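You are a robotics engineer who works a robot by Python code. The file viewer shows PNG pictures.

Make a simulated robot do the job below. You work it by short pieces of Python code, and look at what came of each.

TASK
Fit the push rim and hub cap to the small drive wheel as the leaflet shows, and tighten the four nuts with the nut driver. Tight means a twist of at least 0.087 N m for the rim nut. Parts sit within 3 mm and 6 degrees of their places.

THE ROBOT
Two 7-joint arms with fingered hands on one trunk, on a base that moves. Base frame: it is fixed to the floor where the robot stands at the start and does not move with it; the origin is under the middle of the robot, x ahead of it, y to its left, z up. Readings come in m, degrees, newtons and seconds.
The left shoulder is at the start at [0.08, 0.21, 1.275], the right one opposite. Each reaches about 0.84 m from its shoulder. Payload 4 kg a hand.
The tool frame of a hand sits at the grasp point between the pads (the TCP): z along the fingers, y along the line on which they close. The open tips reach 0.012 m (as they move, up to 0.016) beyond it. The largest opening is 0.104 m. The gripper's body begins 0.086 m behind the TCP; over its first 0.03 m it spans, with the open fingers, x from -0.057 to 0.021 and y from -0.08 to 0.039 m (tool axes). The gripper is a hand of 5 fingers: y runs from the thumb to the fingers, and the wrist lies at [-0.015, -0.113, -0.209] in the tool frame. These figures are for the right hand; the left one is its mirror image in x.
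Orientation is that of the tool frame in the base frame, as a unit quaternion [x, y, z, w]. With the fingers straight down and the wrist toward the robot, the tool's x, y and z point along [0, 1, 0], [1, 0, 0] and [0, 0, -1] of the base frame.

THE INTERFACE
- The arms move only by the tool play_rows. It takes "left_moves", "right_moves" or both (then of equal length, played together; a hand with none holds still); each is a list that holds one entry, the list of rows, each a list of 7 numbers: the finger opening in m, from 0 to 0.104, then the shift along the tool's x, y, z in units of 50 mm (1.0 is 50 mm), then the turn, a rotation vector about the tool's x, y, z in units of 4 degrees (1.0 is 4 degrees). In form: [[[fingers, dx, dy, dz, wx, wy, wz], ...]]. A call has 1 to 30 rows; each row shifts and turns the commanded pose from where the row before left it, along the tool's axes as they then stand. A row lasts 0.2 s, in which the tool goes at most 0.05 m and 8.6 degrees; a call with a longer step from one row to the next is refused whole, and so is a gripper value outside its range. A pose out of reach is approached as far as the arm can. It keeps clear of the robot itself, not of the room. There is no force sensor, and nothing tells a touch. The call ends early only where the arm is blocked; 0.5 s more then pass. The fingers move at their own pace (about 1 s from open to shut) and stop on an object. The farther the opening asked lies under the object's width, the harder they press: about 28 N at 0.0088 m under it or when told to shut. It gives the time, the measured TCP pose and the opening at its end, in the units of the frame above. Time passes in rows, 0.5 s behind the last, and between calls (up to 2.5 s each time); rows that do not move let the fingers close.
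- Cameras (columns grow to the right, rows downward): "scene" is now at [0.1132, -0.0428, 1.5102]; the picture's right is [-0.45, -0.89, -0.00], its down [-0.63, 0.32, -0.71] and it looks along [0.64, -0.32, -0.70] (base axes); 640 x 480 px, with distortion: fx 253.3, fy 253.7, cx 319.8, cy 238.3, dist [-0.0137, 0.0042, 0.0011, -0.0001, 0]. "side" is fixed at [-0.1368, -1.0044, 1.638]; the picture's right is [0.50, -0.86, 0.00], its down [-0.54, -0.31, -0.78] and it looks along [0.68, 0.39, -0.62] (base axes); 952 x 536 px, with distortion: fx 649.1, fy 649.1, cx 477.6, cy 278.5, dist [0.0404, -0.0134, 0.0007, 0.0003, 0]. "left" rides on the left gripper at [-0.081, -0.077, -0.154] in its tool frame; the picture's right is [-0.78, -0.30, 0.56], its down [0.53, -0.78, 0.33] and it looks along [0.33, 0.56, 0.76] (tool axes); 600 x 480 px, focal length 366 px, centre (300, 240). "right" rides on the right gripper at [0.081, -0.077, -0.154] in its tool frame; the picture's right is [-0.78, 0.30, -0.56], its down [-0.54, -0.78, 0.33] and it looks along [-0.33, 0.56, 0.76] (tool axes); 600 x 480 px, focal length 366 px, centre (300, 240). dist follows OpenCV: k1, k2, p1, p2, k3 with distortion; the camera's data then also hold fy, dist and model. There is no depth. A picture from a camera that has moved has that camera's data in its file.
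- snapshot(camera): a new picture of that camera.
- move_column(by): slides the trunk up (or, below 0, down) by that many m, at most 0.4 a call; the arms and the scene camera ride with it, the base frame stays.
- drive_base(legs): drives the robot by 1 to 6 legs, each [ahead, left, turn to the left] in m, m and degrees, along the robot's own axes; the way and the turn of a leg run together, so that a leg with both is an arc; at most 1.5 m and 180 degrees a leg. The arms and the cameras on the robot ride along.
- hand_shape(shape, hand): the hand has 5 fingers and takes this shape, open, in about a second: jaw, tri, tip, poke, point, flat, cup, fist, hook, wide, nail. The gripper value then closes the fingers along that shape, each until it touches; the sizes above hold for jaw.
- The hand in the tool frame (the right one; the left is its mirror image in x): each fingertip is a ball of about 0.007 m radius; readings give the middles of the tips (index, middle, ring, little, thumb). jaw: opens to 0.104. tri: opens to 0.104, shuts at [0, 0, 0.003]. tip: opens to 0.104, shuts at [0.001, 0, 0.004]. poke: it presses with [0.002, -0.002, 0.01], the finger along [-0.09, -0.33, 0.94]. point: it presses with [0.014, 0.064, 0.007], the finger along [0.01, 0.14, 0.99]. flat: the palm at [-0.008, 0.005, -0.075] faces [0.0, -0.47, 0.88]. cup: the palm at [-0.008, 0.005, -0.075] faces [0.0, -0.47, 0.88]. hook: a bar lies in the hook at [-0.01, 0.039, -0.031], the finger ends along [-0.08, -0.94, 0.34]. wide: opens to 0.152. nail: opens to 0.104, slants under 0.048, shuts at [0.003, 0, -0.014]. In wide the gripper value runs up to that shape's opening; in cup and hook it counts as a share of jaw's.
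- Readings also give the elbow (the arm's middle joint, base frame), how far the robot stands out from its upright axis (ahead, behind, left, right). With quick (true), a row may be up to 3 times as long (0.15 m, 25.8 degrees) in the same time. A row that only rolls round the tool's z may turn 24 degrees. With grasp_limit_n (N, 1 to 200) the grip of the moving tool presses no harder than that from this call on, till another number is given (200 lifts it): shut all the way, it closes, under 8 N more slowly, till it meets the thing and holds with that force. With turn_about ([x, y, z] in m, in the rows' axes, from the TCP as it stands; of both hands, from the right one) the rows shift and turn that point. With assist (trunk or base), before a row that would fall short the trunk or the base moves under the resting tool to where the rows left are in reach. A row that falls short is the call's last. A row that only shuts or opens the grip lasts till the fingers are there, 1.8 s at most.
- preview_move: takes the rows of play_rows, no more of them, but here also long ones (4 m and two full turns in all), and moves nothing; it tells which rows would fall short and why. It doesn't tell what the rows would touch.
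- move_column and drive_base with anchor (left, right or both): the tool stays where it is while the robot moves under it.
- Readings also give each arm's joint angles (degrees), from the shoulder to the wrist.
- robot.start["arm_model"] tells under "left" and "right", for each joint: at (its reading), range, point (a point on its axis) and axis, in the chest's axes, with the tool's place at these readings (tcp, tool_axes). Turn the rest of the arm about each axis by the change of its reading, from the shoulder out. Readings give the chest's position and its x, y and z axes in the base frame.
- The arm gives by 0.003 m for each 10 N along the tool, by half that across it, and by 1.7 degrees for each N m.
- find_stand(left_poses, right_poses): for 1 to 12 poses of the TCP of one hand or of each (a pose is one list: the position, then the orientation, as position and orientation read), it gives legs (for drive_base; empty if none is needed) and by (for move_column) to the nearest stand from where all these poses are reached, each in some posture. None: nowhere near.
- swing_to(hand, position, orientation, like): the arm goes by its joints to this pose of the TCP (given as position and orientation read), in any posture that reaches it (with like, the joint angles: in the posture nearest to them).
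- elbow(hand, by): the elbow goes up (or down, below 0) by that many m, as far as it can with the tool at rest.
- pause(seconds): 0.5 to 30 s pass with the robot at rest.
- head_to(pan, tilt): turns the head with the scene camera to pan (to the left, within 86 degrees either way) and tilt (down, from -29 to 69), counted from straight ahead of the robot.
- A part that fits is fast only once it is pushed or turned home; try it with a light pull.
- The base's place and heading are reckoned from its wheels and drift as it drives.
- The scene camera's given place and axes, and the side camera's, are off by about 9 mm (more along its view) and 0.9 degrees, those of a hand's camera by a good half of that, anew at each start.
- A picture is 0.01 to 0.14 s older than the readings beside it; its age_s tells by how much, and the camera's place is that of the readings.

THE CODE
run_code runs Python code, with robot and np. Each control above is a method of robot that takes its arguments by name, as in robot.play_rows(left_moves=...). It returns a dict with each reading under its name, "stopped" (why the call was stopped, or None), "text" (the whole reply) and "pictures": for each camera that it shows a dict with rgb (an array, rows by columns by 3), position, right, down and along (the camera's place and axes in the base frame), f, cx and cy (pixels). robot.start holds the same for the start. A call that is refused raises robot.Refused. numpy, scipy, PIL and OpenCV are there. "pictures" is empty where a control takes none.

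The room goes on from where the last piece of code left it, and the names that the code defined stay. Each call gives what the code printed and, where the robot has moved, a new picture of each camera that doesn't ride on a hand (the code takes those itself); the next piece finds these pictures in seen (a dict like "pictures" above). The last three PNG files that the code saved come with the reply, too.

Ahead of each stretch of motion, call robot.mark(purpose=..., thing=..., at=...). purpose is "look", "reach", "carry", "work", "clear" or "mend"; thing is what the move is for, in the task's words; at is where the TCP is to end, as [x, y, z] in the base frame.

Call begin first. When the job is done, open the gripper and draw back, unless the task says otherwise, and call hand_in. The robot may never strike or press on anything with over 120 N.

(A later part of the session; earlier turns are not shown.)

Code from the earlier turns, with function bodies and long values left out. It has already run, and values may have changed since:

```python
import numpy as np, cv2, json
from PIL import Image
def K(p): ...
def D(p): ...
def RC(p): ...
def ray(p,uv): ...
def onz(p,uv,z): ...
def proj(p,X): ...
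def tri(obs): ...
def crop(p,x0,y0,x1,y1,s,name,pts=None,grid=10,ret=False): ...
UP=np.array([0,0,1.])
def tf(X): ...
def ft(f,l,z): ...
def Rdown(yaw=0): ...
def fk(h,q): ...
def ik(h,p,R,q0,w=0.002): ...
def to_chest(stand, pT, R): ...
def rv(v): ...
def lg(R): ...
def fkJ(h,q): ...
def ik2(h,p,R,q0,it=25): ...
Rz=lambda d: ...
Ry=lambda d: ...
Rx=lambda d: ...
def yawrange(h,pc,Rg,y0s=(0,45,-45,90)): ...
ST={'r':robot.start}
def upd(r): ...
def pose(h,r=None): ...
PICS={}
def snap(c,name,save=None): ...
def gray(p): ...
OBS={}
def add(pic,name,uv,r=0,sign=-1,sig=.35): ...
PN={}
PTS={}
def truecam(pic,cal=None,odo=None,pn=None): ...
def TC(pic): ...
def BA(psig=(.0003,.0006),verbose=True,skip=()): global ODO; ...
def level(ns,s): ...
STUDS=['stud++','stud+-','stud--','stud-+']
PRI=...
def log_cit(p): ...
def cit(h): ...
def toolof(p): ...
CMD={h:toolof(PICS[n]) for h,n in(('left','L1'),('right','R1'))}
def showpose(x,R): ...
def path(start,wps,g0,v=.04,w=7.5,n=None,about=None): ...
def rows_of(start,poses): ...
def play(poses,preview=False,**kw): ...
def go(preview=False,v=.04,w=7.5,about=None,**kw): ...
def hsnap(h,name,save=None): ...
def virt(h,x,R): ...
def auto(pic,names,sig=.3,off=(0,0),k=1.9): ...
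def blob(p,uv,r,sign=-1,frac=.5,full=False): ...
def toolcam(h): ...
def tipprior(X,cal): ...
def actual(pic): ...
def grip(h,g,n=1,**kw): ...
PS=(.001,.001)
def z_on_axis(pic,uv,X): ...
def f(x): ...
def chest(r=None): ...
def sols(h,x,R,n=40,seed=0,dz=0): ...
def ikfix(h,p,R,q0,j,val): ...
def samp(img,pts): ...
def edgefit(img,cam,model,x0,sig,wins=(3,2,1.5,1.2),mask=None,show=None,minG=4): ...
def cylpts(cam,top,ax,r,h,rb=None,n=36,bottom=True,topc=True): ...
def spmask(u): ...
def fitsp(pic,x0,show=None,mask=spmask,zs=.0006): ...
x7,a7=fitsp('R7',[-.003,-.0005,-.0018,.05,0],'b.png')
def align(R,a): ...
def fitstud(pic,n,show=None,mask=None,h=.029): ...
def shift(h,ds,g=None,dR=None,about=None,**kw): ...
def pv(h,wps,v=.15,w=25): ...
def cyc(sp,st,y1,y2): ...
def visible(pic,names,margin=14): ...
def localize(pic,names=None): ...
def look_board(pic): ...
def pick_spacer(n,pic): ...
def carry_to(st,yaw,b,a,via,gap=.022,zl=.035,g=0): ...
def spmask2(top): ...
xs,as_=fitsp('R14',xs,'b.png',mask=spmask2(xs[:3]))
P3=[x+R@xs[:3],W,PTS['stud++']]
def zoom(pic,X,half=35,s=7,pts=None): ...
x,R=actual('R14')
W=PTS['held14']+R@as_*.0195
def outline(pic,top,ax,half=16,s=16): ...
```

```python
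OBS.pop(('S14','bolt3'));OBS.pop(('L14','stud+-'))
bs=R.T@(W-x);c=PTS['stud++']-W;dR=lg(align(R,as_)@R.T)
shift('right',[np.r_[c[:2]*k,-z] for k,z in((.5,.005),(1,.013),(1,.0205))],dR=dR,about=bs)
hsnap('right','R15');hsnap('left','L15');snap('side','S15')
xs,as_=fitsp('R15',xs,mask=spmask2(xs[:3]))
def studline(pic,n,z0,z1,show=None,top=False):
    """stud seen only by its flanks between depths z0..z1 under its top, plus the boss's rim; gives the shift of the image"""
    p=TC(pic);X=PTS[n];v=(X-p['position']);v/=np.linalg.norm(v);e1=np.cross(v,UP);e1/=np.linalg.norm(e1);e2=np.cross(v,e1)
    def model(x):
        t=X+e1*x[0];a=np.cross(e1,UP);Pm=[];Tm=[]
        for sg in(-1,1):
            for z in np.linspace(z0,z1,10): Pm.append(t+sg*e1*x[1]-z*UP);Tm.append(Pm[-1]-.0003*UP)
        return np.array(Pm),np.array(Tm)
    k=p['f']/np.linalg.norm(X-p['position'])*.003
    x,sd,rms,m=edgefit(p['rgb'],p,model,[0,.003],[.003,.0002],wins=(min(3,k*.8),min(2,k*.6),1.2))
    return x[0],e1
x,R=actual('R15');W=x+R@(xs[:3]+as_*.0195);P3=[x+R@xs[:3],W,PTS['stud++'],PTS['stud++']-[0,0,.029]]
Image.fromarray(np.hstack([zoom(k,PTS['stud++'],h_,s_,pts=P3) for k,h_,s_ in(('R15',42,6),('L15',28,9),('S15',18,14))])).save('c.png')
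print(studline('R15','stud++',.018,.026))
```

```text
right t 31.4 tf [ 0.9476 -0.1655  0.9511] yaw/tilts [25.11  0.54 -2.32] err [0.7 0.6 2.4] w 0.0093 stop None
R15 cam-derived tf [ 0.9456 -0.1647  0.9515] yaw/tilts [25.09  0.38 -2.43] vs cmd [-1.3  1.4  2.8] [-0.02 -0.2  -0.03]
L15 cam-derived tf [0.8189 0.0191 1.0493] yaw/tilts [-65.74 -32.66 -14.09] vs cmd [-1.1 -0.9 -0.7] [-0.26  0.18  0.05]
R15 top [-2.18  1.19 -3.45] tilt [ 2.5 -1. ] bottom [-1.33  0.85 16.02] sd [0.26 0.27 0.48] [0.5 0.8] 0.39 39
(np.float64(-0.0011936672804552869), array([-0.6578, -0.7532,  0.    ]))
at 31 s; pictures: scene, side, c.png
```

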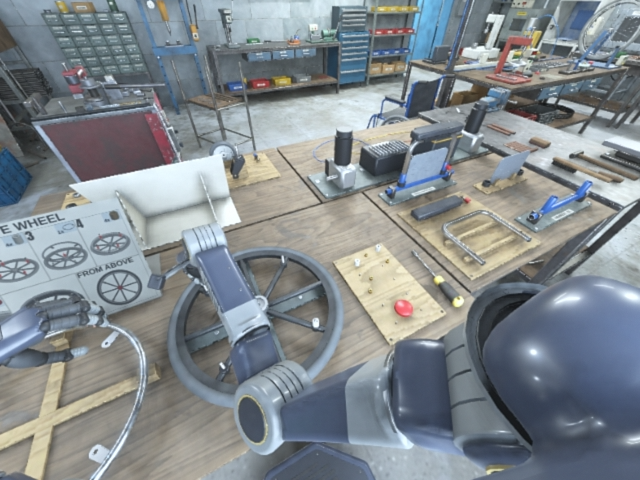

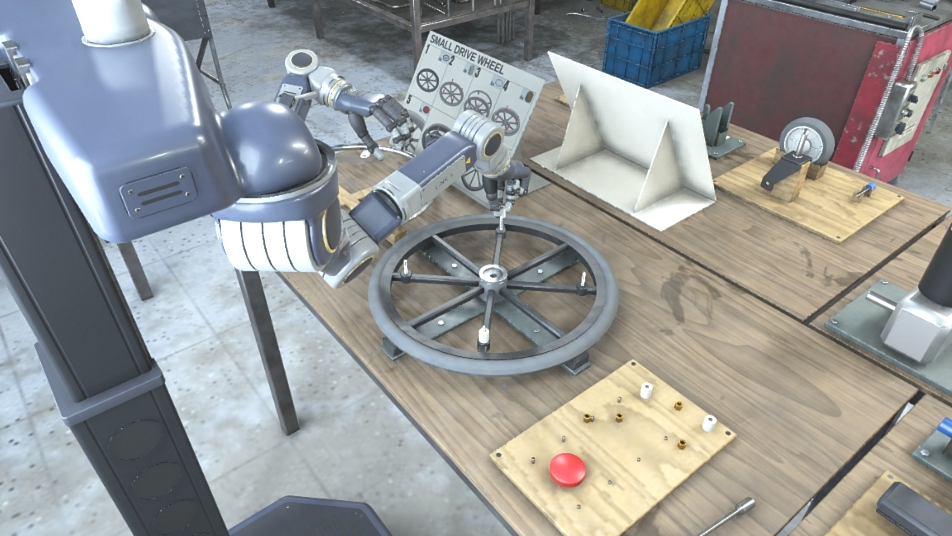

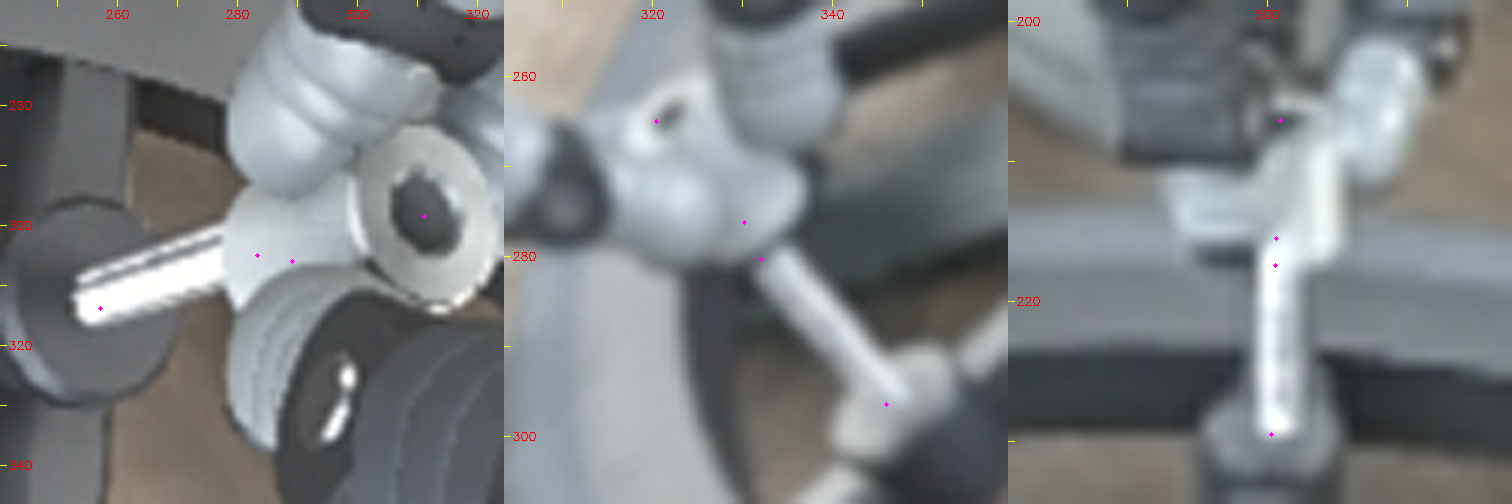

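```python
def lateral(pic,n,uv,up,ax,z0,z1):
    """sideways offset (held part's foot minus stud) seen in one picture; uv = pixel of a point 'up' above the foot on the part's axis"""
    p=TC(pic);d,e1=studline(pic,n,z0,z1);o,r_=ray(p,uv);t=((PTS[n]-o)[:2]@r_[:2])/(r_[:2]@r_[:2]);Y=o+r_*t+ax*up
    off=(Y-PTS[n])@e1-d;print(pic,'stud shift %.2f'%(d*1e3),'offset %.2f along'%(off*1e3),np.round(tf(e1)[:2],2),'gap %.1f'%((Y-PTS[n])[2]*1e3));return off,e1
def solve2(ms,ws):
    A=np.array([m[1][:2]*w for m,w in zip(ms,ws)]);b=np.array([m[0]*w for m,w in zip(ms,ws)]);s=np.r_[np.linalg.lstsq(A,b,rcond=None)[0],0]
    print('offset (fwd,left) mm',np.round(tf(s)[:2]*1e3,2),'res',np.round((A@s[:2]-b)/ws*1e3,2));return s
axw=R@as_;print(np.degrees(tf(axw)[:2]))
uL=blob(PICS['L15'],(321.6,264.3),3.5);print(uL)
ms=[lateral('R15','stud++',proj(toolcam('right'),xs[:3])[0],.0195,axw,.018,.026),lateral('L15','stud++',uL,.0195,axw,.006,.022),lateral('S15','stud++',(501.0,207.3),.0195,axw,.006,.022)]
s=solve2(ms,np.array([1,.6,.4]))
```

```text
[-0.4925 -0.1576]
[322.0314 264.5632]
R15 stud shift -1.19 offset 2.70 along [-0.35 -0.94] gap 5.2
L15 stud shift 1.08 offset 2.26 along [-0.76 -0.65] gap 4.7
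S15 stud shift 0.79 offset -0.56 along [ 0.75 -0.66] gap 4.2
offset (fwd,left) mm [-1.83 -2.01] res [-0.17  0.44  0.51]
at 31 s; pictures: none, as the robot has not moved
```

```python
shift('right',[-s*.9+[0,0,-.0015]])
hsnap('right','R16');hsnap('left','L16');snap('side','S16')
xs,as_=fitsp('R16',xs,mask=spmask2(xs[:3]));x,R=actual('R16');axw=R@as_
uL=blob(PICS['L16'],uL+(proj(TC('L15'),PTS['stud++']-s+[0,0,.0225])[0]-proj(TC('L15'),PTS['stud++']+[0,0,.024])[0]),3.5);print(uL)
ms=[lateral('R16','stud++',proj(toolcam('right'),xs[:3])[0],.0195,axw,.018,.026),lateral('L16','stud++',uL,.0195,axw,.006,.022)]
s=solve2(ms,np.array([1,.6]))
Image.fromarray(np.hstack([zoom(k,PTS['stud++'],h_,s_) for k,h_,s_ in(('R16',42,6),('L16',28,9),('S16',18,14))])).save('c.png')
```

```text
right t 31.9 tf [ 0.9493 -0.1625  0.9491] yaw/tilts [25.11  0.41 -2.64] err [0.8 1.8 1.9] w 0.0093 stop None
R16 cam-derived tf [ 0.9476 -0.1646  0.9489] yaw/tilts [25.05  0.42 -2.45] vs cmd [-0.9 -0.4  1.7] [-0.06 -0.17 -0.07]
L16 cam-derived tf [0.8192 0.0192 1.0491] yaw/tilts [-65.73 -32.65 -14.11] vs cmd [-0.8 -0.8 -0.9] [-0.26  0.19  0.06]
R16 top [-1.78  0.72 -4.29] tilt [ 2.3 -0.9] bottom [-1.   0.4 15.2] sd [0.26 0.26 0.46] [0.4 0.8] 0.38 42
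[320.6657 267.3057]
R16 stud shift 0.74 offset 0.05 along [-0.36 -0.93] gap 4.9
L16 stud shift 0.90 offset -1.22 along [-0.76 -0.65] gap 2.9
offset (fwd,left) mm [ 2.47 -1.01] res [0. 0.]
at 32 s; pictures: scene, side, c.png
```

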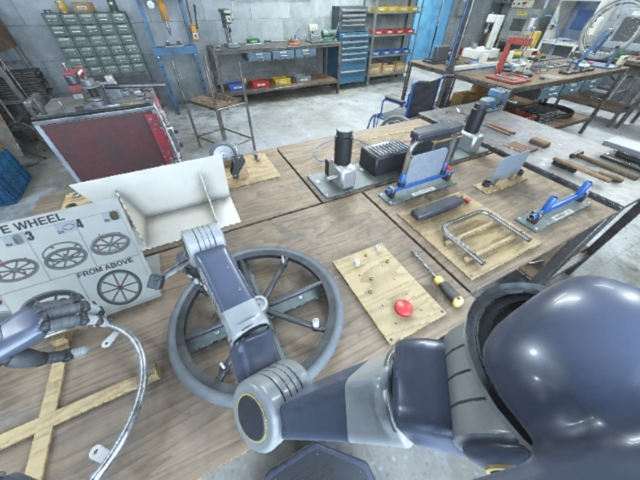

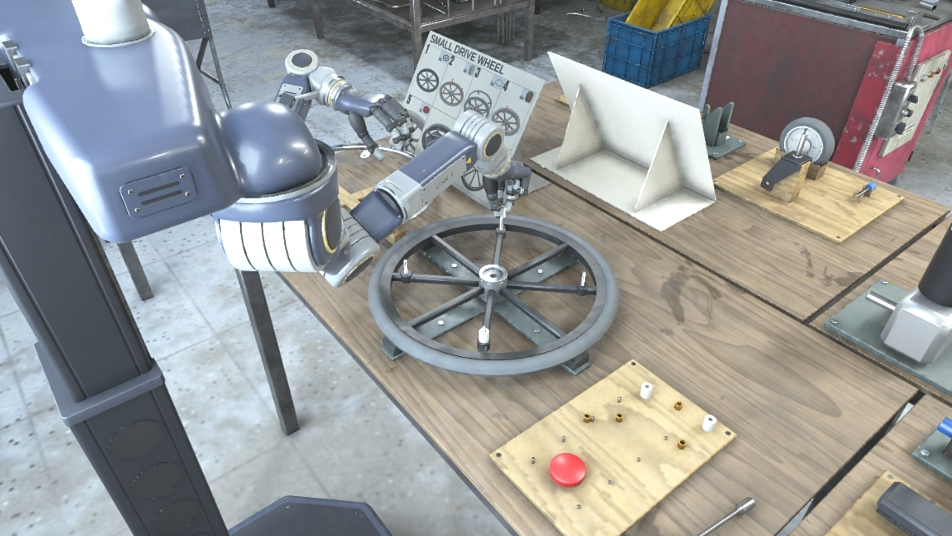

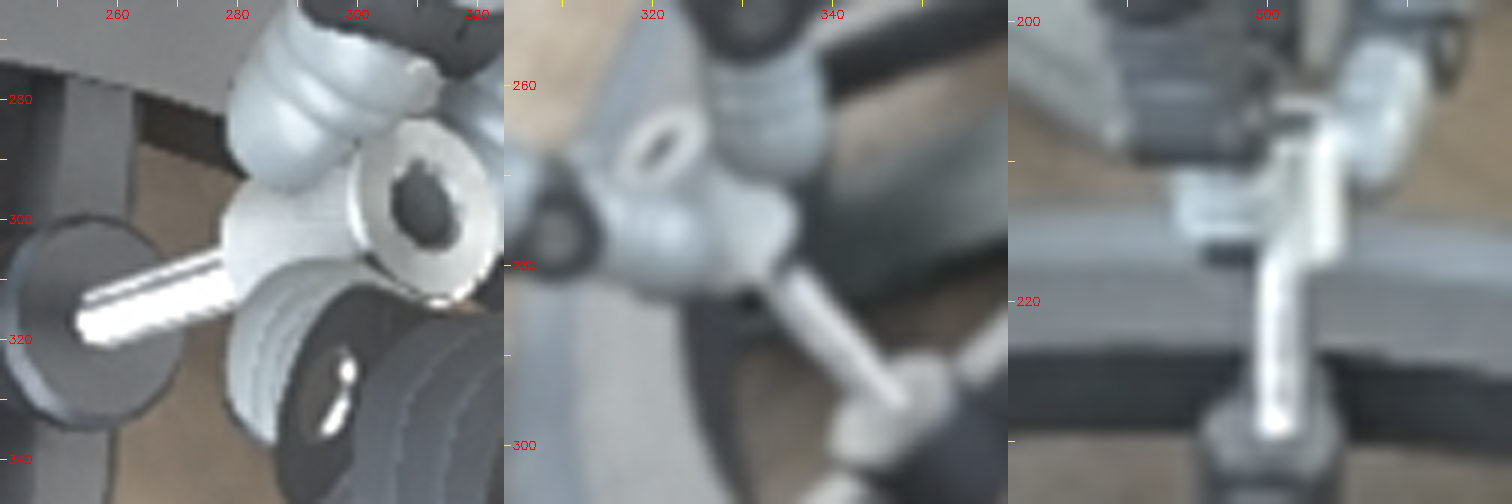

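```python
def fitboss(pic,st,show=None,r0=.010,rs=.0005,X=None):
    p=TC(pic);X=PTS.get('boss'+st[4:],PTS[st]-[0,0,.0295]) if X is None else X;v=(X-p['position']);v/=np.linalg.norm(v);e1=np.cross(v,UP);e1/=np.linalg.norm(e1);e2=np.cross(v,e1)
    a=np.cross(UP,e1);a*=np.sign(a@v)
    def model(x):
        c=X+e1*x[0]+e2*x[1];C=lambda th,r,z=0:c+r*(np.outer(np.cos(th),a)+np.outer(np.sin(th),e1))-z*UP
        th=np.r_[np.linspace(.6,np.pi*2-.6,40)];return C(th,x[2]),C(th+.02,x[2])
    u=proj(p,X)[0]
    x,sd,rms,m=edgefit(p['rgb'],p,model,[0,0,r0],[.003,.003,rs],wins=(4,3,2,1.5),minG=2.5,show=show and((int(u[0])-25,int(u[1])-25,int(u[0])+25,int(u[1])+25),10,show))
    uv=proj(p,X+e1*x[0]+e2*x[1])[0];print(pic,'boss',np.round(uv,2),np.round(uv-u,2),'r %.2f'%(x[2]*1e3),round(rms,2),m);return uv
ims=[]
for k in('R14','R15','R16'):
    add(k,'boss++',fitboss(k,'stud++','t.png'),sig=.3);ims.append(np.array(Image.open('t.png')))
Image.fromarray(np.hstack(ims)).save('t.png')
def coax(X,c):
    out=[]
    for s_ in STUDS:
        b='boss'+s_[4:]
        if b in X: out+=list((X[b]-X[s_])[:2]/.00015)+[((X[s_]-X[b])[2]-.0295)/.001]
    return np.array(out)
PRI.append(coax)
HELD={}
def heldpri(X,c):
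    return np.zeros(1)
add('R16','held16',proj(toolcam('right'),xs[:3])[0],sig=.2);add('L16','held16',uL,sig=.4);add('S16','held16',(501.2,207.0),sig=.6)
add('L16','stud++',OBS[('L14','stud++')][0]+proj(TC('L16'),PTS['stud++']+ms[1][1]*studline('L16','stud++',.006,.022)[0])[0]-proj(TC('L16'),PTS['stud++']+ms[1][1]*studline('L14','stud++',.006,.022)[0])[0]*1,sig=5)
def regshift(a,b,box):
    x0,y0,x1,y1=box;A=cv2.GaussianBlur(gray(PICS[a]).astype(np.float32),(0,0),.8);B=cv2.GaussianBlur(gray(PICS[b]).astype(np.float32),(0,0),.8)
    Wm=np.array([[1,0,x0],[0,1,y0]],np.float32);cc,Wm=cv2.findTransformECC(A[y0:y1,x0:x1],B,Wm,cv2.MOTION_TRANSLATION,(3,100,1e-5),None,1);return Wm[:,2]-[x0,y0],cc
print(regshift('L14','L16',(334,288,365,320)),regshift('L14','L16',(425,280,475,330)),regshift('L3','L14',(334,288,365,320)),regshift('S14','S16',(560,350,720,500)))
```

```text
R14 boss [236.3  331.93] [-0.78  0.18] r 10.77 0.51 38
R15 boss [254.87 312.91] [-1.83 -1.09] r 10.25 0.57 38
R16 boss [255.93 317.57] [-0.67  2.31] r 10.52 0.5 38
(array([-0.0735,  0.0669]), 0.999168522637886) (array([-0.0031, -0.0795]), 0.9905828338531228) (array([ 0.3159, -1.0491]), 0.9972464169940612) (array([-0.0006,  0.0017]), 0.9997621716862057)
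at 32 s; pictures: t.png
```

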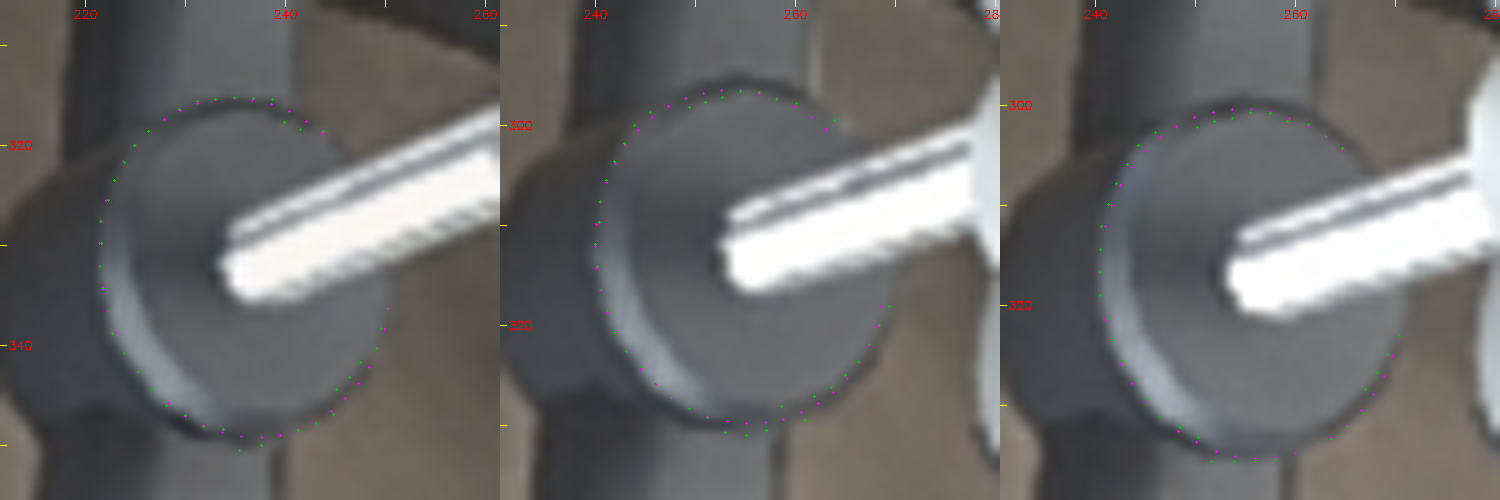

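```python
add('L16','stud++',OBS[('L14','stud++')][0]+[-.07,.07],sig=.3);add('S16','stud++',OBS[('S14','stud++')][0],sig=.3)
HELD={'held14':('R14',-.003),'held16':('R16',-.003)}
BA(psig=PS,verbose=False)
x,R=actual('R16');print('held in tool',R.T@(PTS['held16']-x));x14,R14=actual('R14');print(R14.T@(PTS['held14']-x14))
W=PTS['held16']+R@as_*.0195;print('bottom-stud',np.round(tf(W-PTS['stud++'])*1e3,2),'axis',np.degrees(tf(R@as_)[:2]),'len',(PTS['stud++']-PTS['boss++'])[2])
for k in('R14','R16','L16','S16'): print(k,[(n,np.round(proj(TC(k),PTS[n])[0]-OBS[(k,n)][0],2).tolist()) for (q,n) in OBS if q==k and n in PTS])
```

```text
cost 52.5 dof 343
scene [ 4.3  9.2 -0.2] [0.25 0.54 0.06] sd [2.1 2.5 1.6] [0.18 0.13 0.1 ]
side [ 2.6 -1.6  1.7] [ 0.11 -0.39 -0.14] sd [2.  2.1 2. ] [0.09 0.1  0.08]
left [ 4.3  7.2 -7.3] [-0.07  0.41 -0.13] sd [1.5 1.6 1.3] [0.17 0.17 0.11]
right [-1.7  5.3  0.3] [ 0.23 -0.05 -0.03] sd [0.7 0.7 1.1] [0.1  0.1  0.08]
held in tool [-0.0024  0.0013 -0.0032]
[-0.0025  0.0014 -0.0031]
bottom-stud [ 2.12 -0.4   2.43] axis [-0.3675 -0.3263] len 0.03038018985009383
R14 [('stud++', [0.12, -0.15]), ('bolt2', [0.08, 0.19]), ('held14', [-0.05, 0.04]), ('boss++', [-0.01, 0.07])]
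R16 [('boss++', [0.1, -0.07]), ('held16', [-0.04, 0.01])]
L16 [('held16', [-0.44, -0.25]), ('stud++', [0.2, 0.19])]
S16 [('held16', [0.59, 0.61]), ('stud++', [-0.23, 0.15])]
at 32 s; pictures: none, as the robot has not moved
```

```python
c=ft(-.0014,.0003,0)
shift('right',[c+[0,0,-z] for z in(0.0005,.003,.006,.009)])
hsnap('right','R17');hsnap('left','L17');snap('side','S17')
x17,a17=fitsp('R17',xs,mask=spmask2(xs[:3]))
Image.fromarray(np.hstack([zoom(k,PTS['stud++'],h_,s_) for k,h_,s_ in(('R17',42,6),('L17',28,9),('S17',18,14))])).save('c.png')
```

```text
right t 33.0 tf [ 0.9471 -0.1625  0.9414] yaw/tilts [25.03  0.34 -2.49] err [-0.1  1.5  3.2] w 0.0093 stop None
R17 cam-derived tf [ 0.9451 -0.162   0.9392] yaw/tilts [25.13  0.42 -2.43] vs cmd [-2.1  1.9  1. ] [-0.04 -0.17  0.01]
L17 cam-derived tf [0.8191 0.0193 1.0493] yaw/tilts [-65.73 -32.66 -14.09] vs cmd [-0.9 -0.7 -0.7] [-0.25  0.18  0.07]
R17 top [-1.47  0.59 -4.59] tilt [ 1.3 -1.9] bottom [-1.03 -0.07 14.89] sd [0.25 0.26 0.45] [0.4 0.7] 0.4 41
at 33 s; pictures: scene, side, c.png
```

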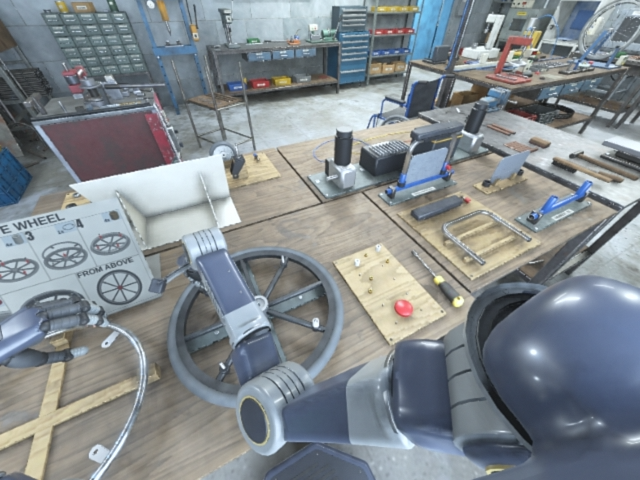

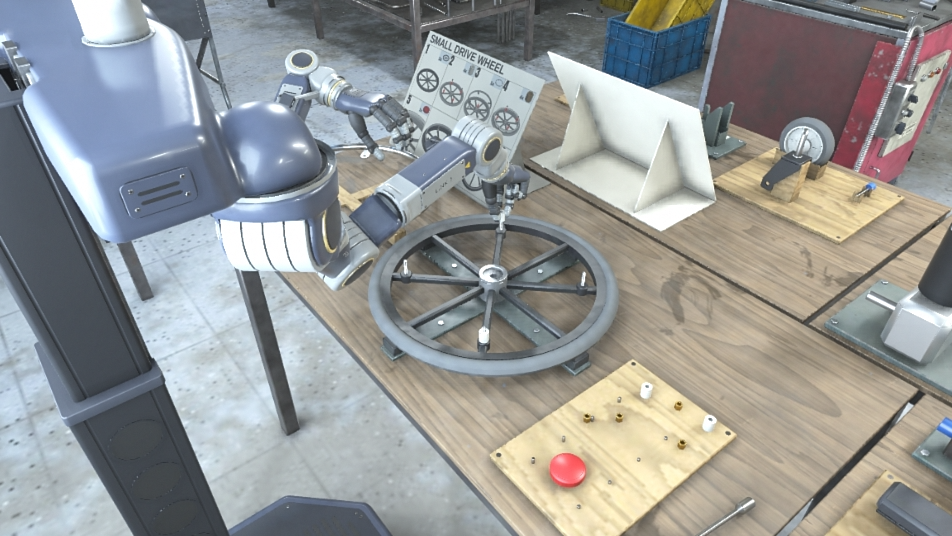

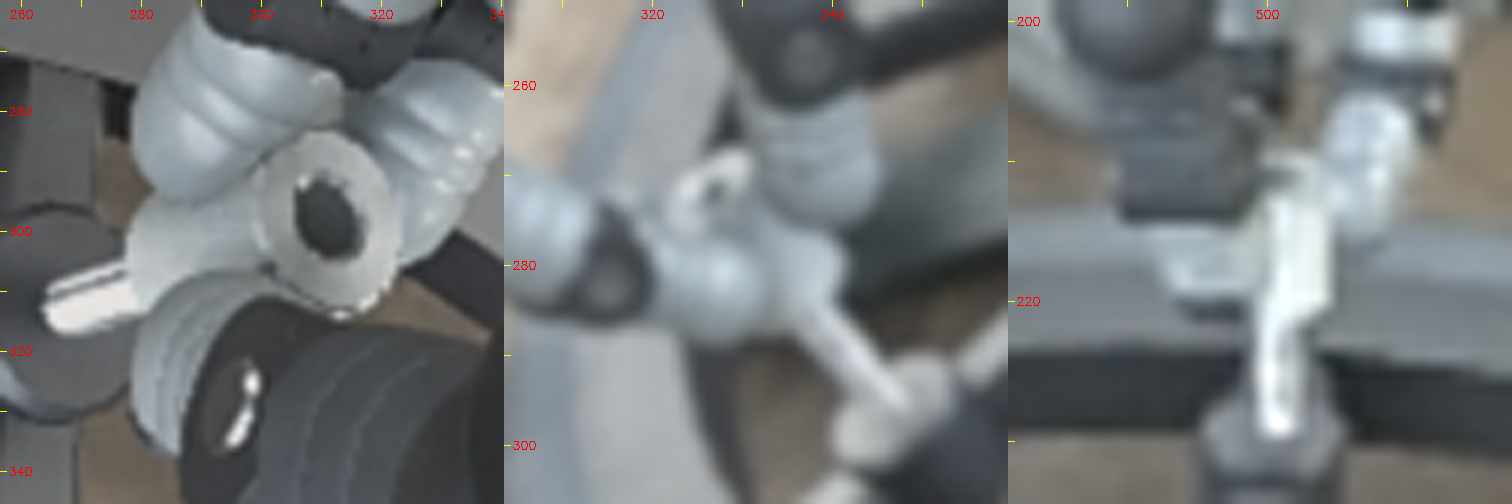

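```python
def release_up(thing,g=.036,up=(.010,.028),h='right'):
    robot.mark(purpose='clear',thing=thing,at=(CMD[h][0]+[0,0,up[-1]]).tolist())
    shift(h,[[0,0,0]]+[[0,0,z] for z in up],g=g)
shift('right',[[0,0,-z] for z in np.array([.2,.45,.7,.9,1])*.0225])
release_up('spacer')
snap('left','L18');hsnap('right','R18')
robot.mark(purpose='reach',thing='spacer',at=PTS['sp2'].tolist())
go(right=[(ft(.935,-.22,.985),Rdown(22),.036),(ft(.875,-.54,.975),Rdown(10),.036),(PTS['sp2']+[0,0,.03],Rdown(5),.036)],v=.045)
look_board('R19');snap('left','L19')
Image.fromarray(np.hstack([zoom('L19',PTS['stud++'],30,8),PICS['R19']['rgb']])).save('a.png')
x,R=actual('R19');print(R.T@(PTS['sp2']-x),ST['r']['right_joint angles'])
```

```text
right t 34.3 tf [ 0.9478 -0.1627  0.9177] yaw/tilts [25.11  0.54 -2.32] err [0.6 1.3 2. ] w 0.0094 stop None
right t 36.2 tf [ 0.9465 -0.1621  0.9474] yaw/tilts [25.11  0.45 -2.54] err [-0.7  1.9  3.7] w 0.037 stop None
R18 cam-derived tf [ 0.9463 -0.1632  0.9458] yaw/tilts [25.14  0.46 -2.49] vs cmd [-0.9  0.8  2.1] [-0.11 -0.16  0.02]
right t 39.8 tf [ 0.8658 -0.6131  0.9112] yaw/tilts [ 4.97 -0.15 -0.45] err [2.1 1.2 1.9] w 0.037 stop None
R19 cam-derived tf [ 0.8654 -0.6135  0.9112] yaw/tilts [ 4.98 -0.18 -0.32] vs cmd [1.6 0.8 2. ] [-0.3  -0.2  -0.02]
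sp2 [272.5 314.4] [ 0.7 -0.4]; n2 [215.9 447.2] [ 0.8 -0.3]; n4 [361.2 455.1] [ 0.5 -0.4]; b1 [213.5 221.2] [ 0.8 -0.1]; 
R19 loc [-0.2  0.4 -0.1] [0.   0.   0.01] cost 0.3 4
sp2 [272.5 314.4] [-0.  -0.1]; n2 [215.9 447.2] [-0.1  0.2]; n4 [361.2 455.1] [-0.1 -0. ]; b1 [213.5 221.3] [0.1 0.1]; 
R19 loc [-0.2  0.4 -0.1] [0.   0.   0.01] cost 0.3 4
[-0.0009 -0.0015  0.0318] [-7.4, 40.9, 62.6, 83.3, -3.9, -83.7, -60.5]
at 40 s; pictures: scene, side, a.png
```

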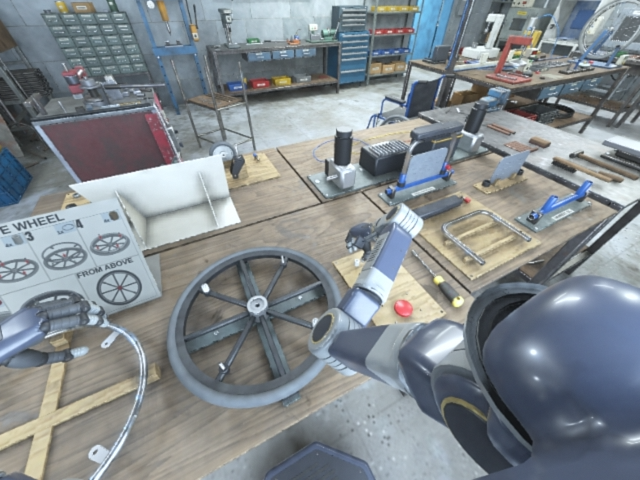

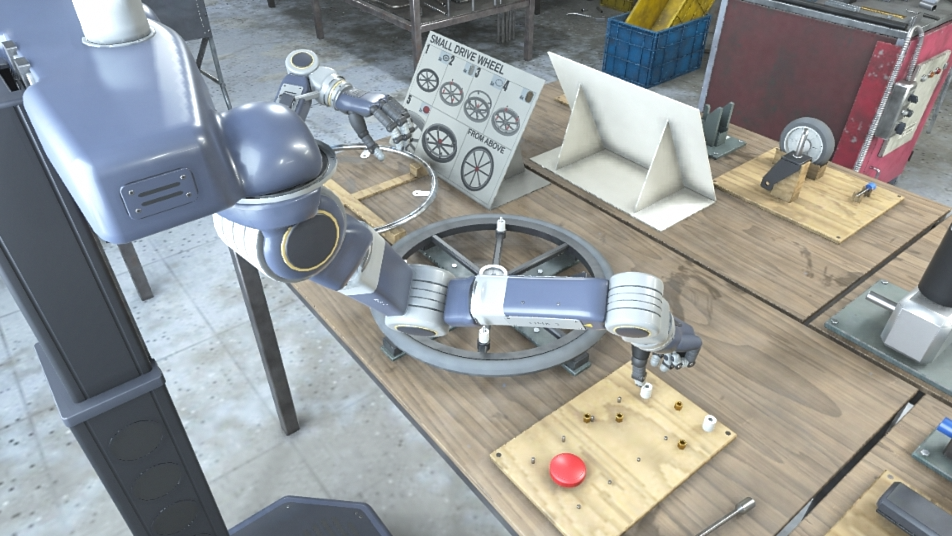

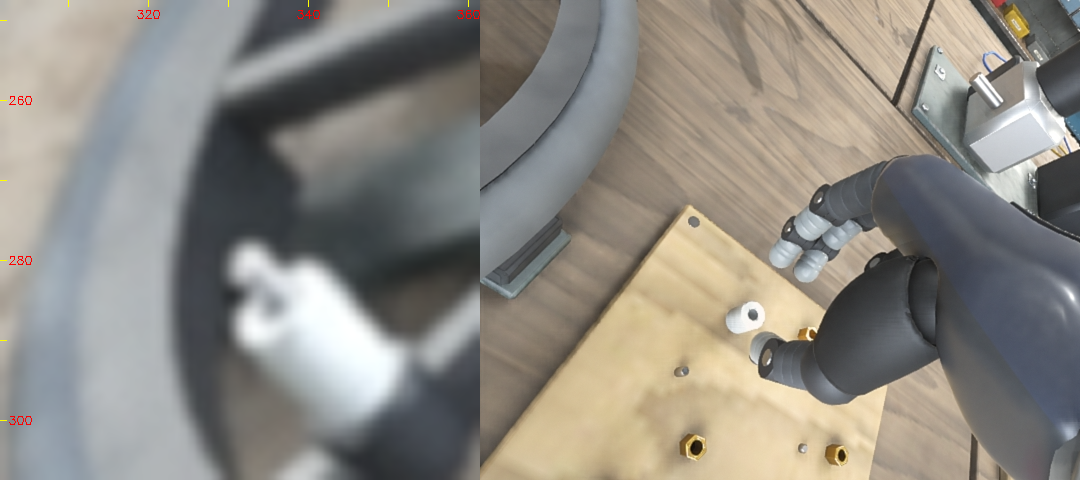

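```python
def square(X,c):
    a,b,cc,d=[X[s_] for s_ in STUDS];m=(a+b+cc+d)/4;J=np.array([[0,1,0],[-1,0,0],[0,0,0.]])
    return np.r_[(a+cc-b-d)[:2],(J@(a-cc)-(b-d))[:2],(X['hub']-m)[:2]*.4]/.0002
PRI.append(square);BA(psig=PS,verbose=False)
for n in STUDS: print(n,tf(PTS[n]))
pick_spacer('sp2','R19')
snap('right','R20');xs,as_=fitsp('R20',np.array([-.0025,.001,-.003,.04,-.03]),'a.png',mask=spmask2([-.0025,.001,-.003]),zs=.0003)
at=np.array([.04,-.03,1]);at/=np.linalg.norm(at)
robot.mark(purpose='carry',thing='spacer',at=(PTS['stud-+']-[0,0,.011]).tolist())
carry_to('stud-+',35,xs[:3]+at*.0195,at,[(.85,-.55,.975),(.74,-.24,.985)])
hsnap('right','R21','b.png');hsnap('left','L21');snap('side','S21');snap('scene','C21')
xs,as_=fitsp('R21',np.r_[xs[:2],-.003,xs[3:]],'a.png',mask=spmask2(xs[:3]),zs=.0003)
x,R=actual('R21');W=x+R@(xs[:3]+as_*.0195);P3=[x+R@xs[:3],W,PTS['stud-+']]
Image.fromarray(np.hstack([zoom(k,W,pts=P3) for k in('R21','C21','S21')])).save('c.png')
```

```text
cost 55.4 dof 357
scene [ 4.5  8.5 -0.1] [0.21 0.53 0.06] sd [2.1 2.5 1.6] [0.18 0.13 0.1 ]
side [ 3.3 -1.4  2.1] [ 0.13 -0.41 -0.13] sd [2.  2.  1.9] [0.09 0.1  0.08]
left [ 4.1  7.4 -7.4] [-0.05  0.41 -0.16] sd [1.5 1.5 1.3] [0.16 0.17 0.1 ]
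right [-1.7  5.1  0.2] [ 0.22 -0.05 -0.02] sd [0.7 0.7 1.1] [0.09 0.09 0.08]
stud++ [ 0.948  -0.1646  0.9303]
stud+- [ 0.9467 -0.3931  0.9299]
stud-- [ 0.718  -0.3918  0.93  ]
stud-+ [ 0.7194 -0.1632  0.9299]
correction [ -0.8   0.6 -33.7]
right t 43.2 tf [ 0.8644 -0.6131  0.8775] yaw/tilts [ 4.97 -0.15 -0.45] err [1.4 0.6 1.9] w 0.0065 stop None
R20 top [-2.39  0.75 -2.87] tilt [ 1.6 -1.5] bottom [-1.84  0.26 16.61] sd [0.17 0.17 0.28] [0.6 0.9] 0.39 39
right t 47.4 tf [ 0.7171 -0.1616  0.9687] yaw/tilts [34.99 -0.81 -2.99] err [0.  1.3 1.2] w 0.0064 stop None
[-89.4, 21.3, 53.8, 113.1, -16.8, -85.4, -9.3] elbow [ 0.4047 -0.3301  0.9909]
R21 cam-derived tf [ 0.7163 -0.1616  0.9683] yaw/tilts [34.97 -0.81 -3.1 ] vs cmd [-0.8  1.3  0.8] [-0.29 -0.21 -0.06]
L21 cam-derived tf [0.8196 0.0208 1.0498] yaw/tilts [-65.8  -32.64 -14.03] vs cmd [-0.4  0.8 -0.2] [-0.21  0.13  0.03]
R21 top [-2.58  0.72 -3.18] tilt [ 1.8 -1.2] bottom [-1.96  0.3  16.31] sd [0.16 0.16 0.28] [0.4 0.8] 0.28 41
at 47 s; pictures: scene, side, b.png, a.png, c.png
```

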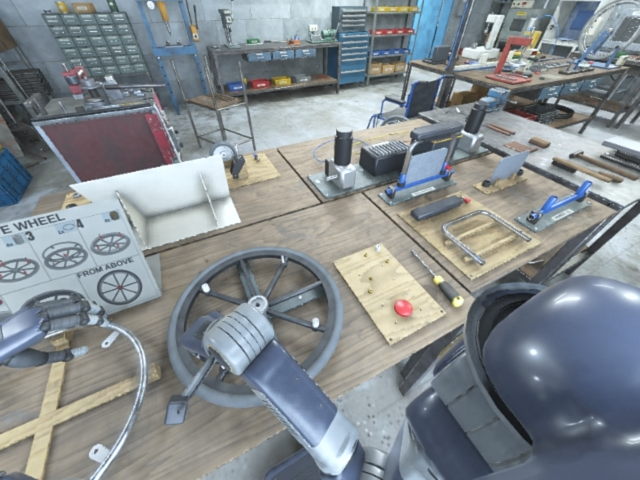

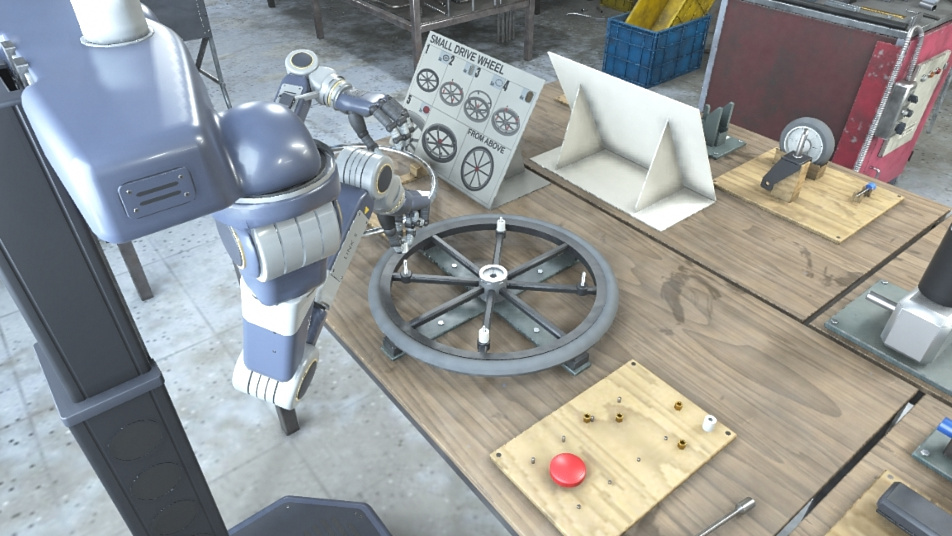

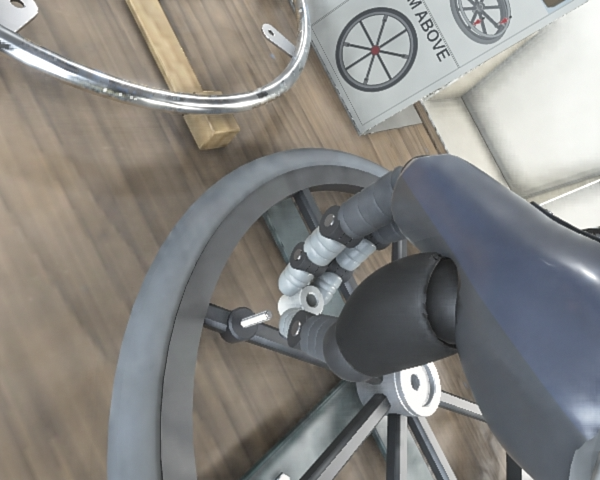

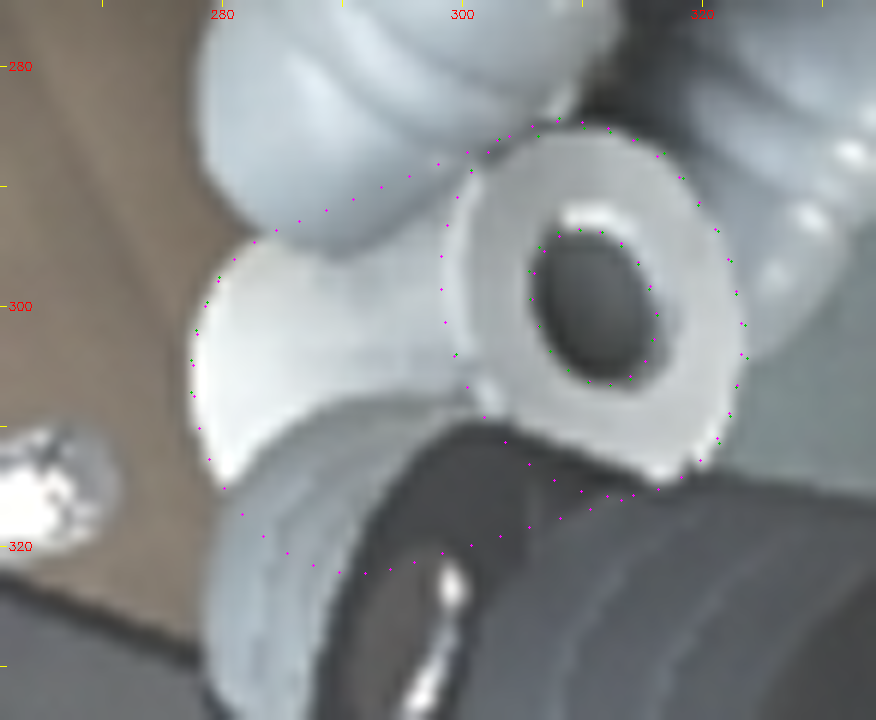

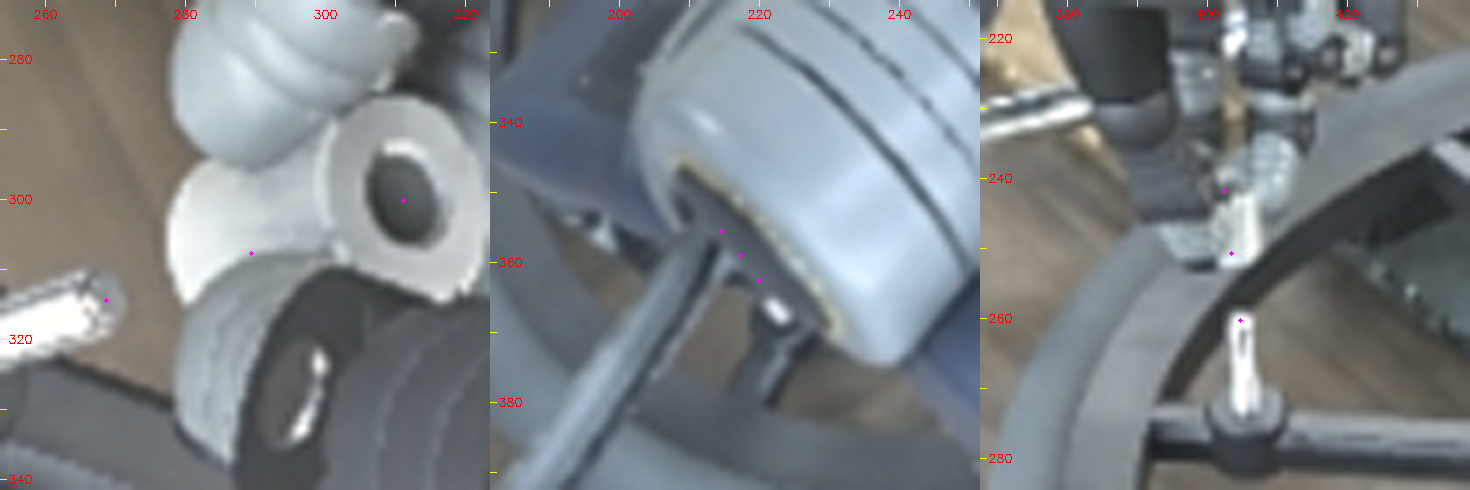

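```python
add('R21','stud-+',(267.3,315.1));localize('R21');add('R21','stud-+',fitstud('R21','stud-+'),sig=.25);add('R21','boss-+',fitboss('R21','stud-+'),sig=.4)
print(add('R21','h+-',(271.5,33),5,sig=.4),add('R21','hub',(415,381),11,sig=.8))
add('S21','stud-+',fitstud('S21','stud-+'),sig=.25);auto('S21',['sp3','b1','b2','b3','bolt1','bolt2','bolt4'])
add('R21','held21',proj(toolcam('right'),xs[:3])[0],sig=.2)
BA(psig=PS,verbose=False)
x,R=actual('R21');W=x+R@(xs[:3]+as_*.0195)
print('bottom-stud',np.round(tf(W-PTS['stud-+'])*1e3,2),'axis',np.degrees(tf(R@as_)[:2]))
Image.fromarray(outline('S21',x+R@xs[:3],R@as_,10,40)).save('c.png')
```

```text
R21 loc [ 0.7 -0.2  0.5] [-0.   -0.01  0.  ] cost 0.4 1
R21 stud-+ [265.32 316.76] [-2.04  1.69] r 2.23 0.37 26
R21 boss [243.38 322.97] [ 0.34 -0.6 ] r 10.85 0.34 38
[270.5088  32.1821] [414.582 381.736]
S21 stud-+ [404.61 260.18] [0.03 0.01] r 3.01 0.13 30
sp3 [709.9 418.9] [-0. -0.]; b1 [633.1 363.4] [ 0.1 -0.1]; b2 [498.2 454.5] [-0. -0.]; b3 [727.6 432.7] [-0.  0.]; bolt1 [453.8 264.8] [0.  0.1]; bolt2 [539.7 270.6] [-0.3 -0.2]; bolt4 [440.3 321.9] [0. 0.]; 
cost 63.4 dof 379
scene [4.9 9.  0.3] [0.23 0.51 0.07] sd [1.9 2.5 1.5] [0.18 0.12 0.1 ]
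side [4.8 0.4 1.9] [ 0.19 -0.49 -0.13] sd [1.8 1.9 1.7] [0.08 0.09 0.07]
left [ 4.4  7.5 -7.6] [-0.06  0.41 -0.19] sd [1.5 1.5 1.3] [0.16 0.16 0.1 ]
right [-1.3  5.2  0.8] [ 0.2  -0.16 -0.05] sd [0.7 0.7 1. ] [0.08 0.08 0.07]
R7 rms 0.55 [-0.4  0.2  0.4] [0.01 0.   0.03] [('bolt2', [-1.7, -0.4])]
bottom-stud [ 1.1   0.29 22.96] axis [ 0.9633 -0.3102]
at 47 s; pictures: c.png
```

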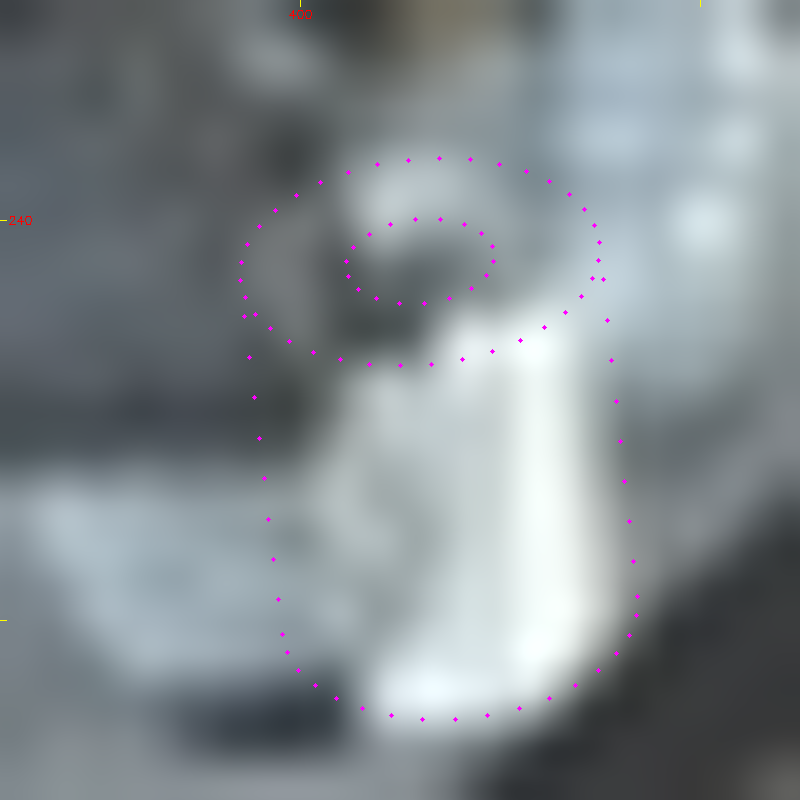

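```python
add('R21','stud-+',(267.8,315.2),sig=.35);BA(psig=PS,verbose=False)
x,R=actual('R21');W=x+R@(xs[:3]+as_*.0195);d=W-PTS['stud-+']
print('bottom-stud',np.round(tf(d)*1e3,2))
c=np.r_[-d[:2],0];g=d[2]
shift('right',[c+[0,0,-z] for z in(.007,.014,g-.003,g,g+.003,g+.006)])
hsnap('right','R22');snap('side','S22')
x22,a22=fitsp('R22',xs,mask=spmask2(xs[:3]),zs=.001)
Image.fromarray(np.hstack([zoom(k,PTS['stud-+'],h_,s_) for k,h_,s_ in(('R22',42,6),('S22',18,14))])).save('c.png')
```

```text
cost 57.0 dof 379
scene [4.8 8.6 0. ] [0.21 0.51 0.07] sd [1.9 2.5 1.5] [0.18 0.12 0.1 ]
side [ 4.1 -0.7  1.9] [ 0.15 -0.45 -0.12] sd [1.8 1.9 1.7] [0.08 0.09 0.07]
left [ 4.2  7.5 -7.4] [-0.04  0.4  -0.17] sd [1.5 1.5 1.3] [0.16 0.16 0.1 ]
right [-1.6  5.1  0.5] [ 0.2  -0.09 -0.04] sd [0.7 0.7 1. ] [0.08 0.08 0.07]
R7 rms 0.54 [-0.2  0.3  0.3] [0.01 0.   0.03] [('bolt2', [-1.6, -0.3])]
bottom-stud [-0.26  0.06 22.21]
right t 48.9 tf [ 0.7167 -0.1612  0.943 ] yaw/tilts [35.06 -0.81 -2.99] err [-0.6  1.8  3.8] w 0.0064 stop None
R22 cam-derived tf [ 0.7175 -0.1617  0.942 ] yaw/tilts [34.88 -0.77 -3.07] vs cmd [0.1 1.3 2.8] [-0.29 -0.15 -0.14]
R22 top [-1.93  0.05 -4.54] tilt [ 1.8 -2.6] bottom [-1.33 -0.85 14.93] sd [0.3  0.31 0.55] [0.4 0.8] 0.32 45
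at 49 s; pictures: scene, side, c.png
```

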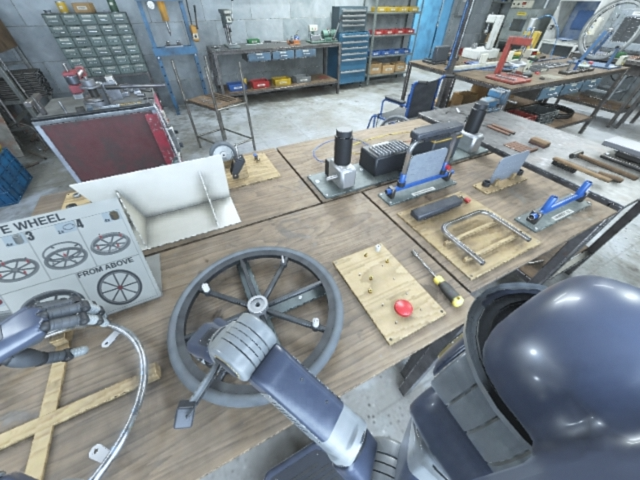

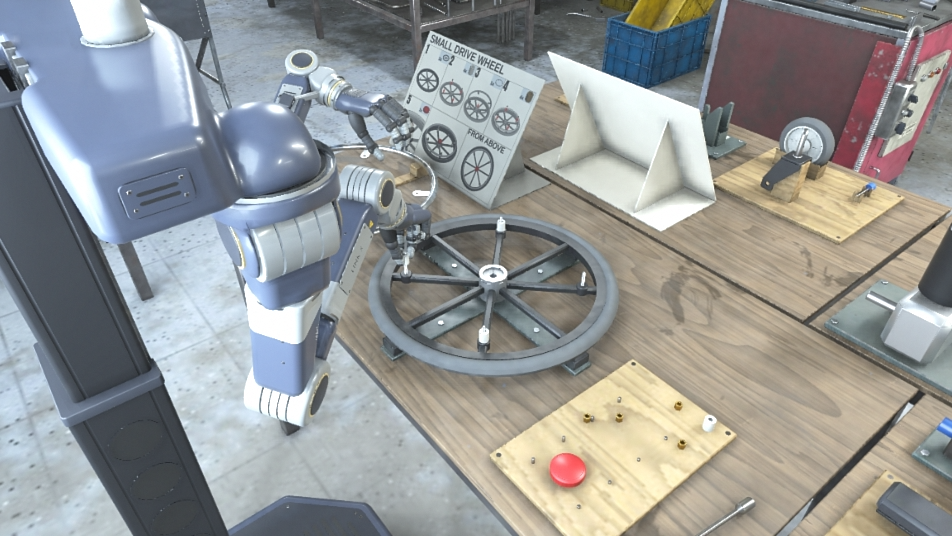

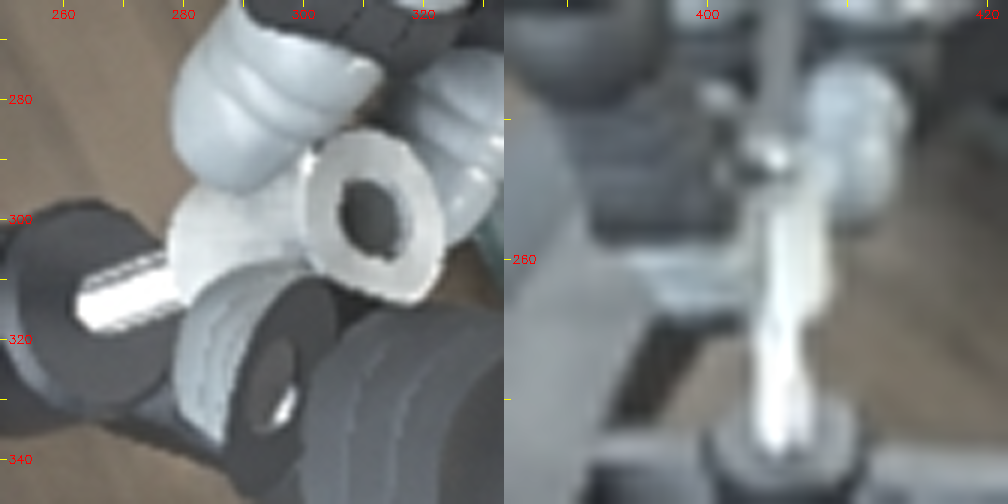

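```python
shift('right',[[0,0,-z] for z in np.array([.2,.45,.7,.9,1])*.0235])
snap('right','R23')
release_up('spacer')
hsnap('right','R24')
robot.mark(purpose='reach',thing='spacer',at=PTS['sp3'].tolist())
go(right=[(ft(.74,-.23,.985),Rdown(28),.036),(ft(.85,-.60,.975),Rdown(-5),.036),(PTS['sp3']+[0,0,.03],Rdown(-15),.036)],v=.045)
look_board('R25');snap('scene','C25')
Image.fromarray(np.hstack([crop(PICS['R23'],255,270,335,350,6,None,ret=True),crop(PICS['R24'],235,275,315,355,6,None,ret=True),PICS['R25']['rgb']])).save('a.png')
x,R=actual('R25');print(R.T@(PTS['sp3']-x),ST['r']['right_joint angles'])
```

```text
right t 50.2 tf [ 0.7171 -0.1629  0.9179] yaw/tilts [35.06 -0.81 -2.99] err [-0.3  0.1  2.2] w 0.0064 stop None
right t 52.2 tf [ 0.7165 -0.1613  0.9459] yaw/tilts [34.99 -0.81 -2.99] err [-0.9  1.7  2.2] w 0.0371 stop None
R24 cam-derived tf [ 0.7164 -0.163   0.9461] yaw/tilts [34.88 -0.72 -3.05] vs cmd [-1.  -0.1  2.4] [-0.3  -0.1  -0.14]
right t 56.3 tf [ 0.8875 -0.7132  0.912 ] yaw/tilts [-14.83  -0.07  -0.25] err [2.3 1.  2.8] w 0.0371 stop None
R25 cam-derived tf [ 0.8875 -0.7133  0.9106] yaw/tilts [-14.82  -0.09  -0.25] vs cmd [2.3 0.8 1.4] [-0.26 -0.02  0.18]
sp3 [273.7 315.6] [ 0.7 -0.1]; n3 [179.2 303.3] [0.7 0.5]; n4 [245.  428.7] [0.8 0.1]; 
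R25 loc [ 0.1  0.3 -0.2] [ 0.01 -0.   -0.01] cost 0.5 3
sp3 [273.7 315.6] [ 0.  -0.2]; n3 [179.2 303.3] [-0.1  0.4]; n4 [245.  428.7] [0. 0.]; 
R25 loc [ 0.1  0.3 -0.2] [ 0.01 -0.   -0.01] cost 0.6 3
[-0.0016 -0.002   0.0311] [5.5, 48.7, 60.1, 69.5, -13.8, -71.0, -48.8]
at 56 s; pictures: scene, side, a.png
```

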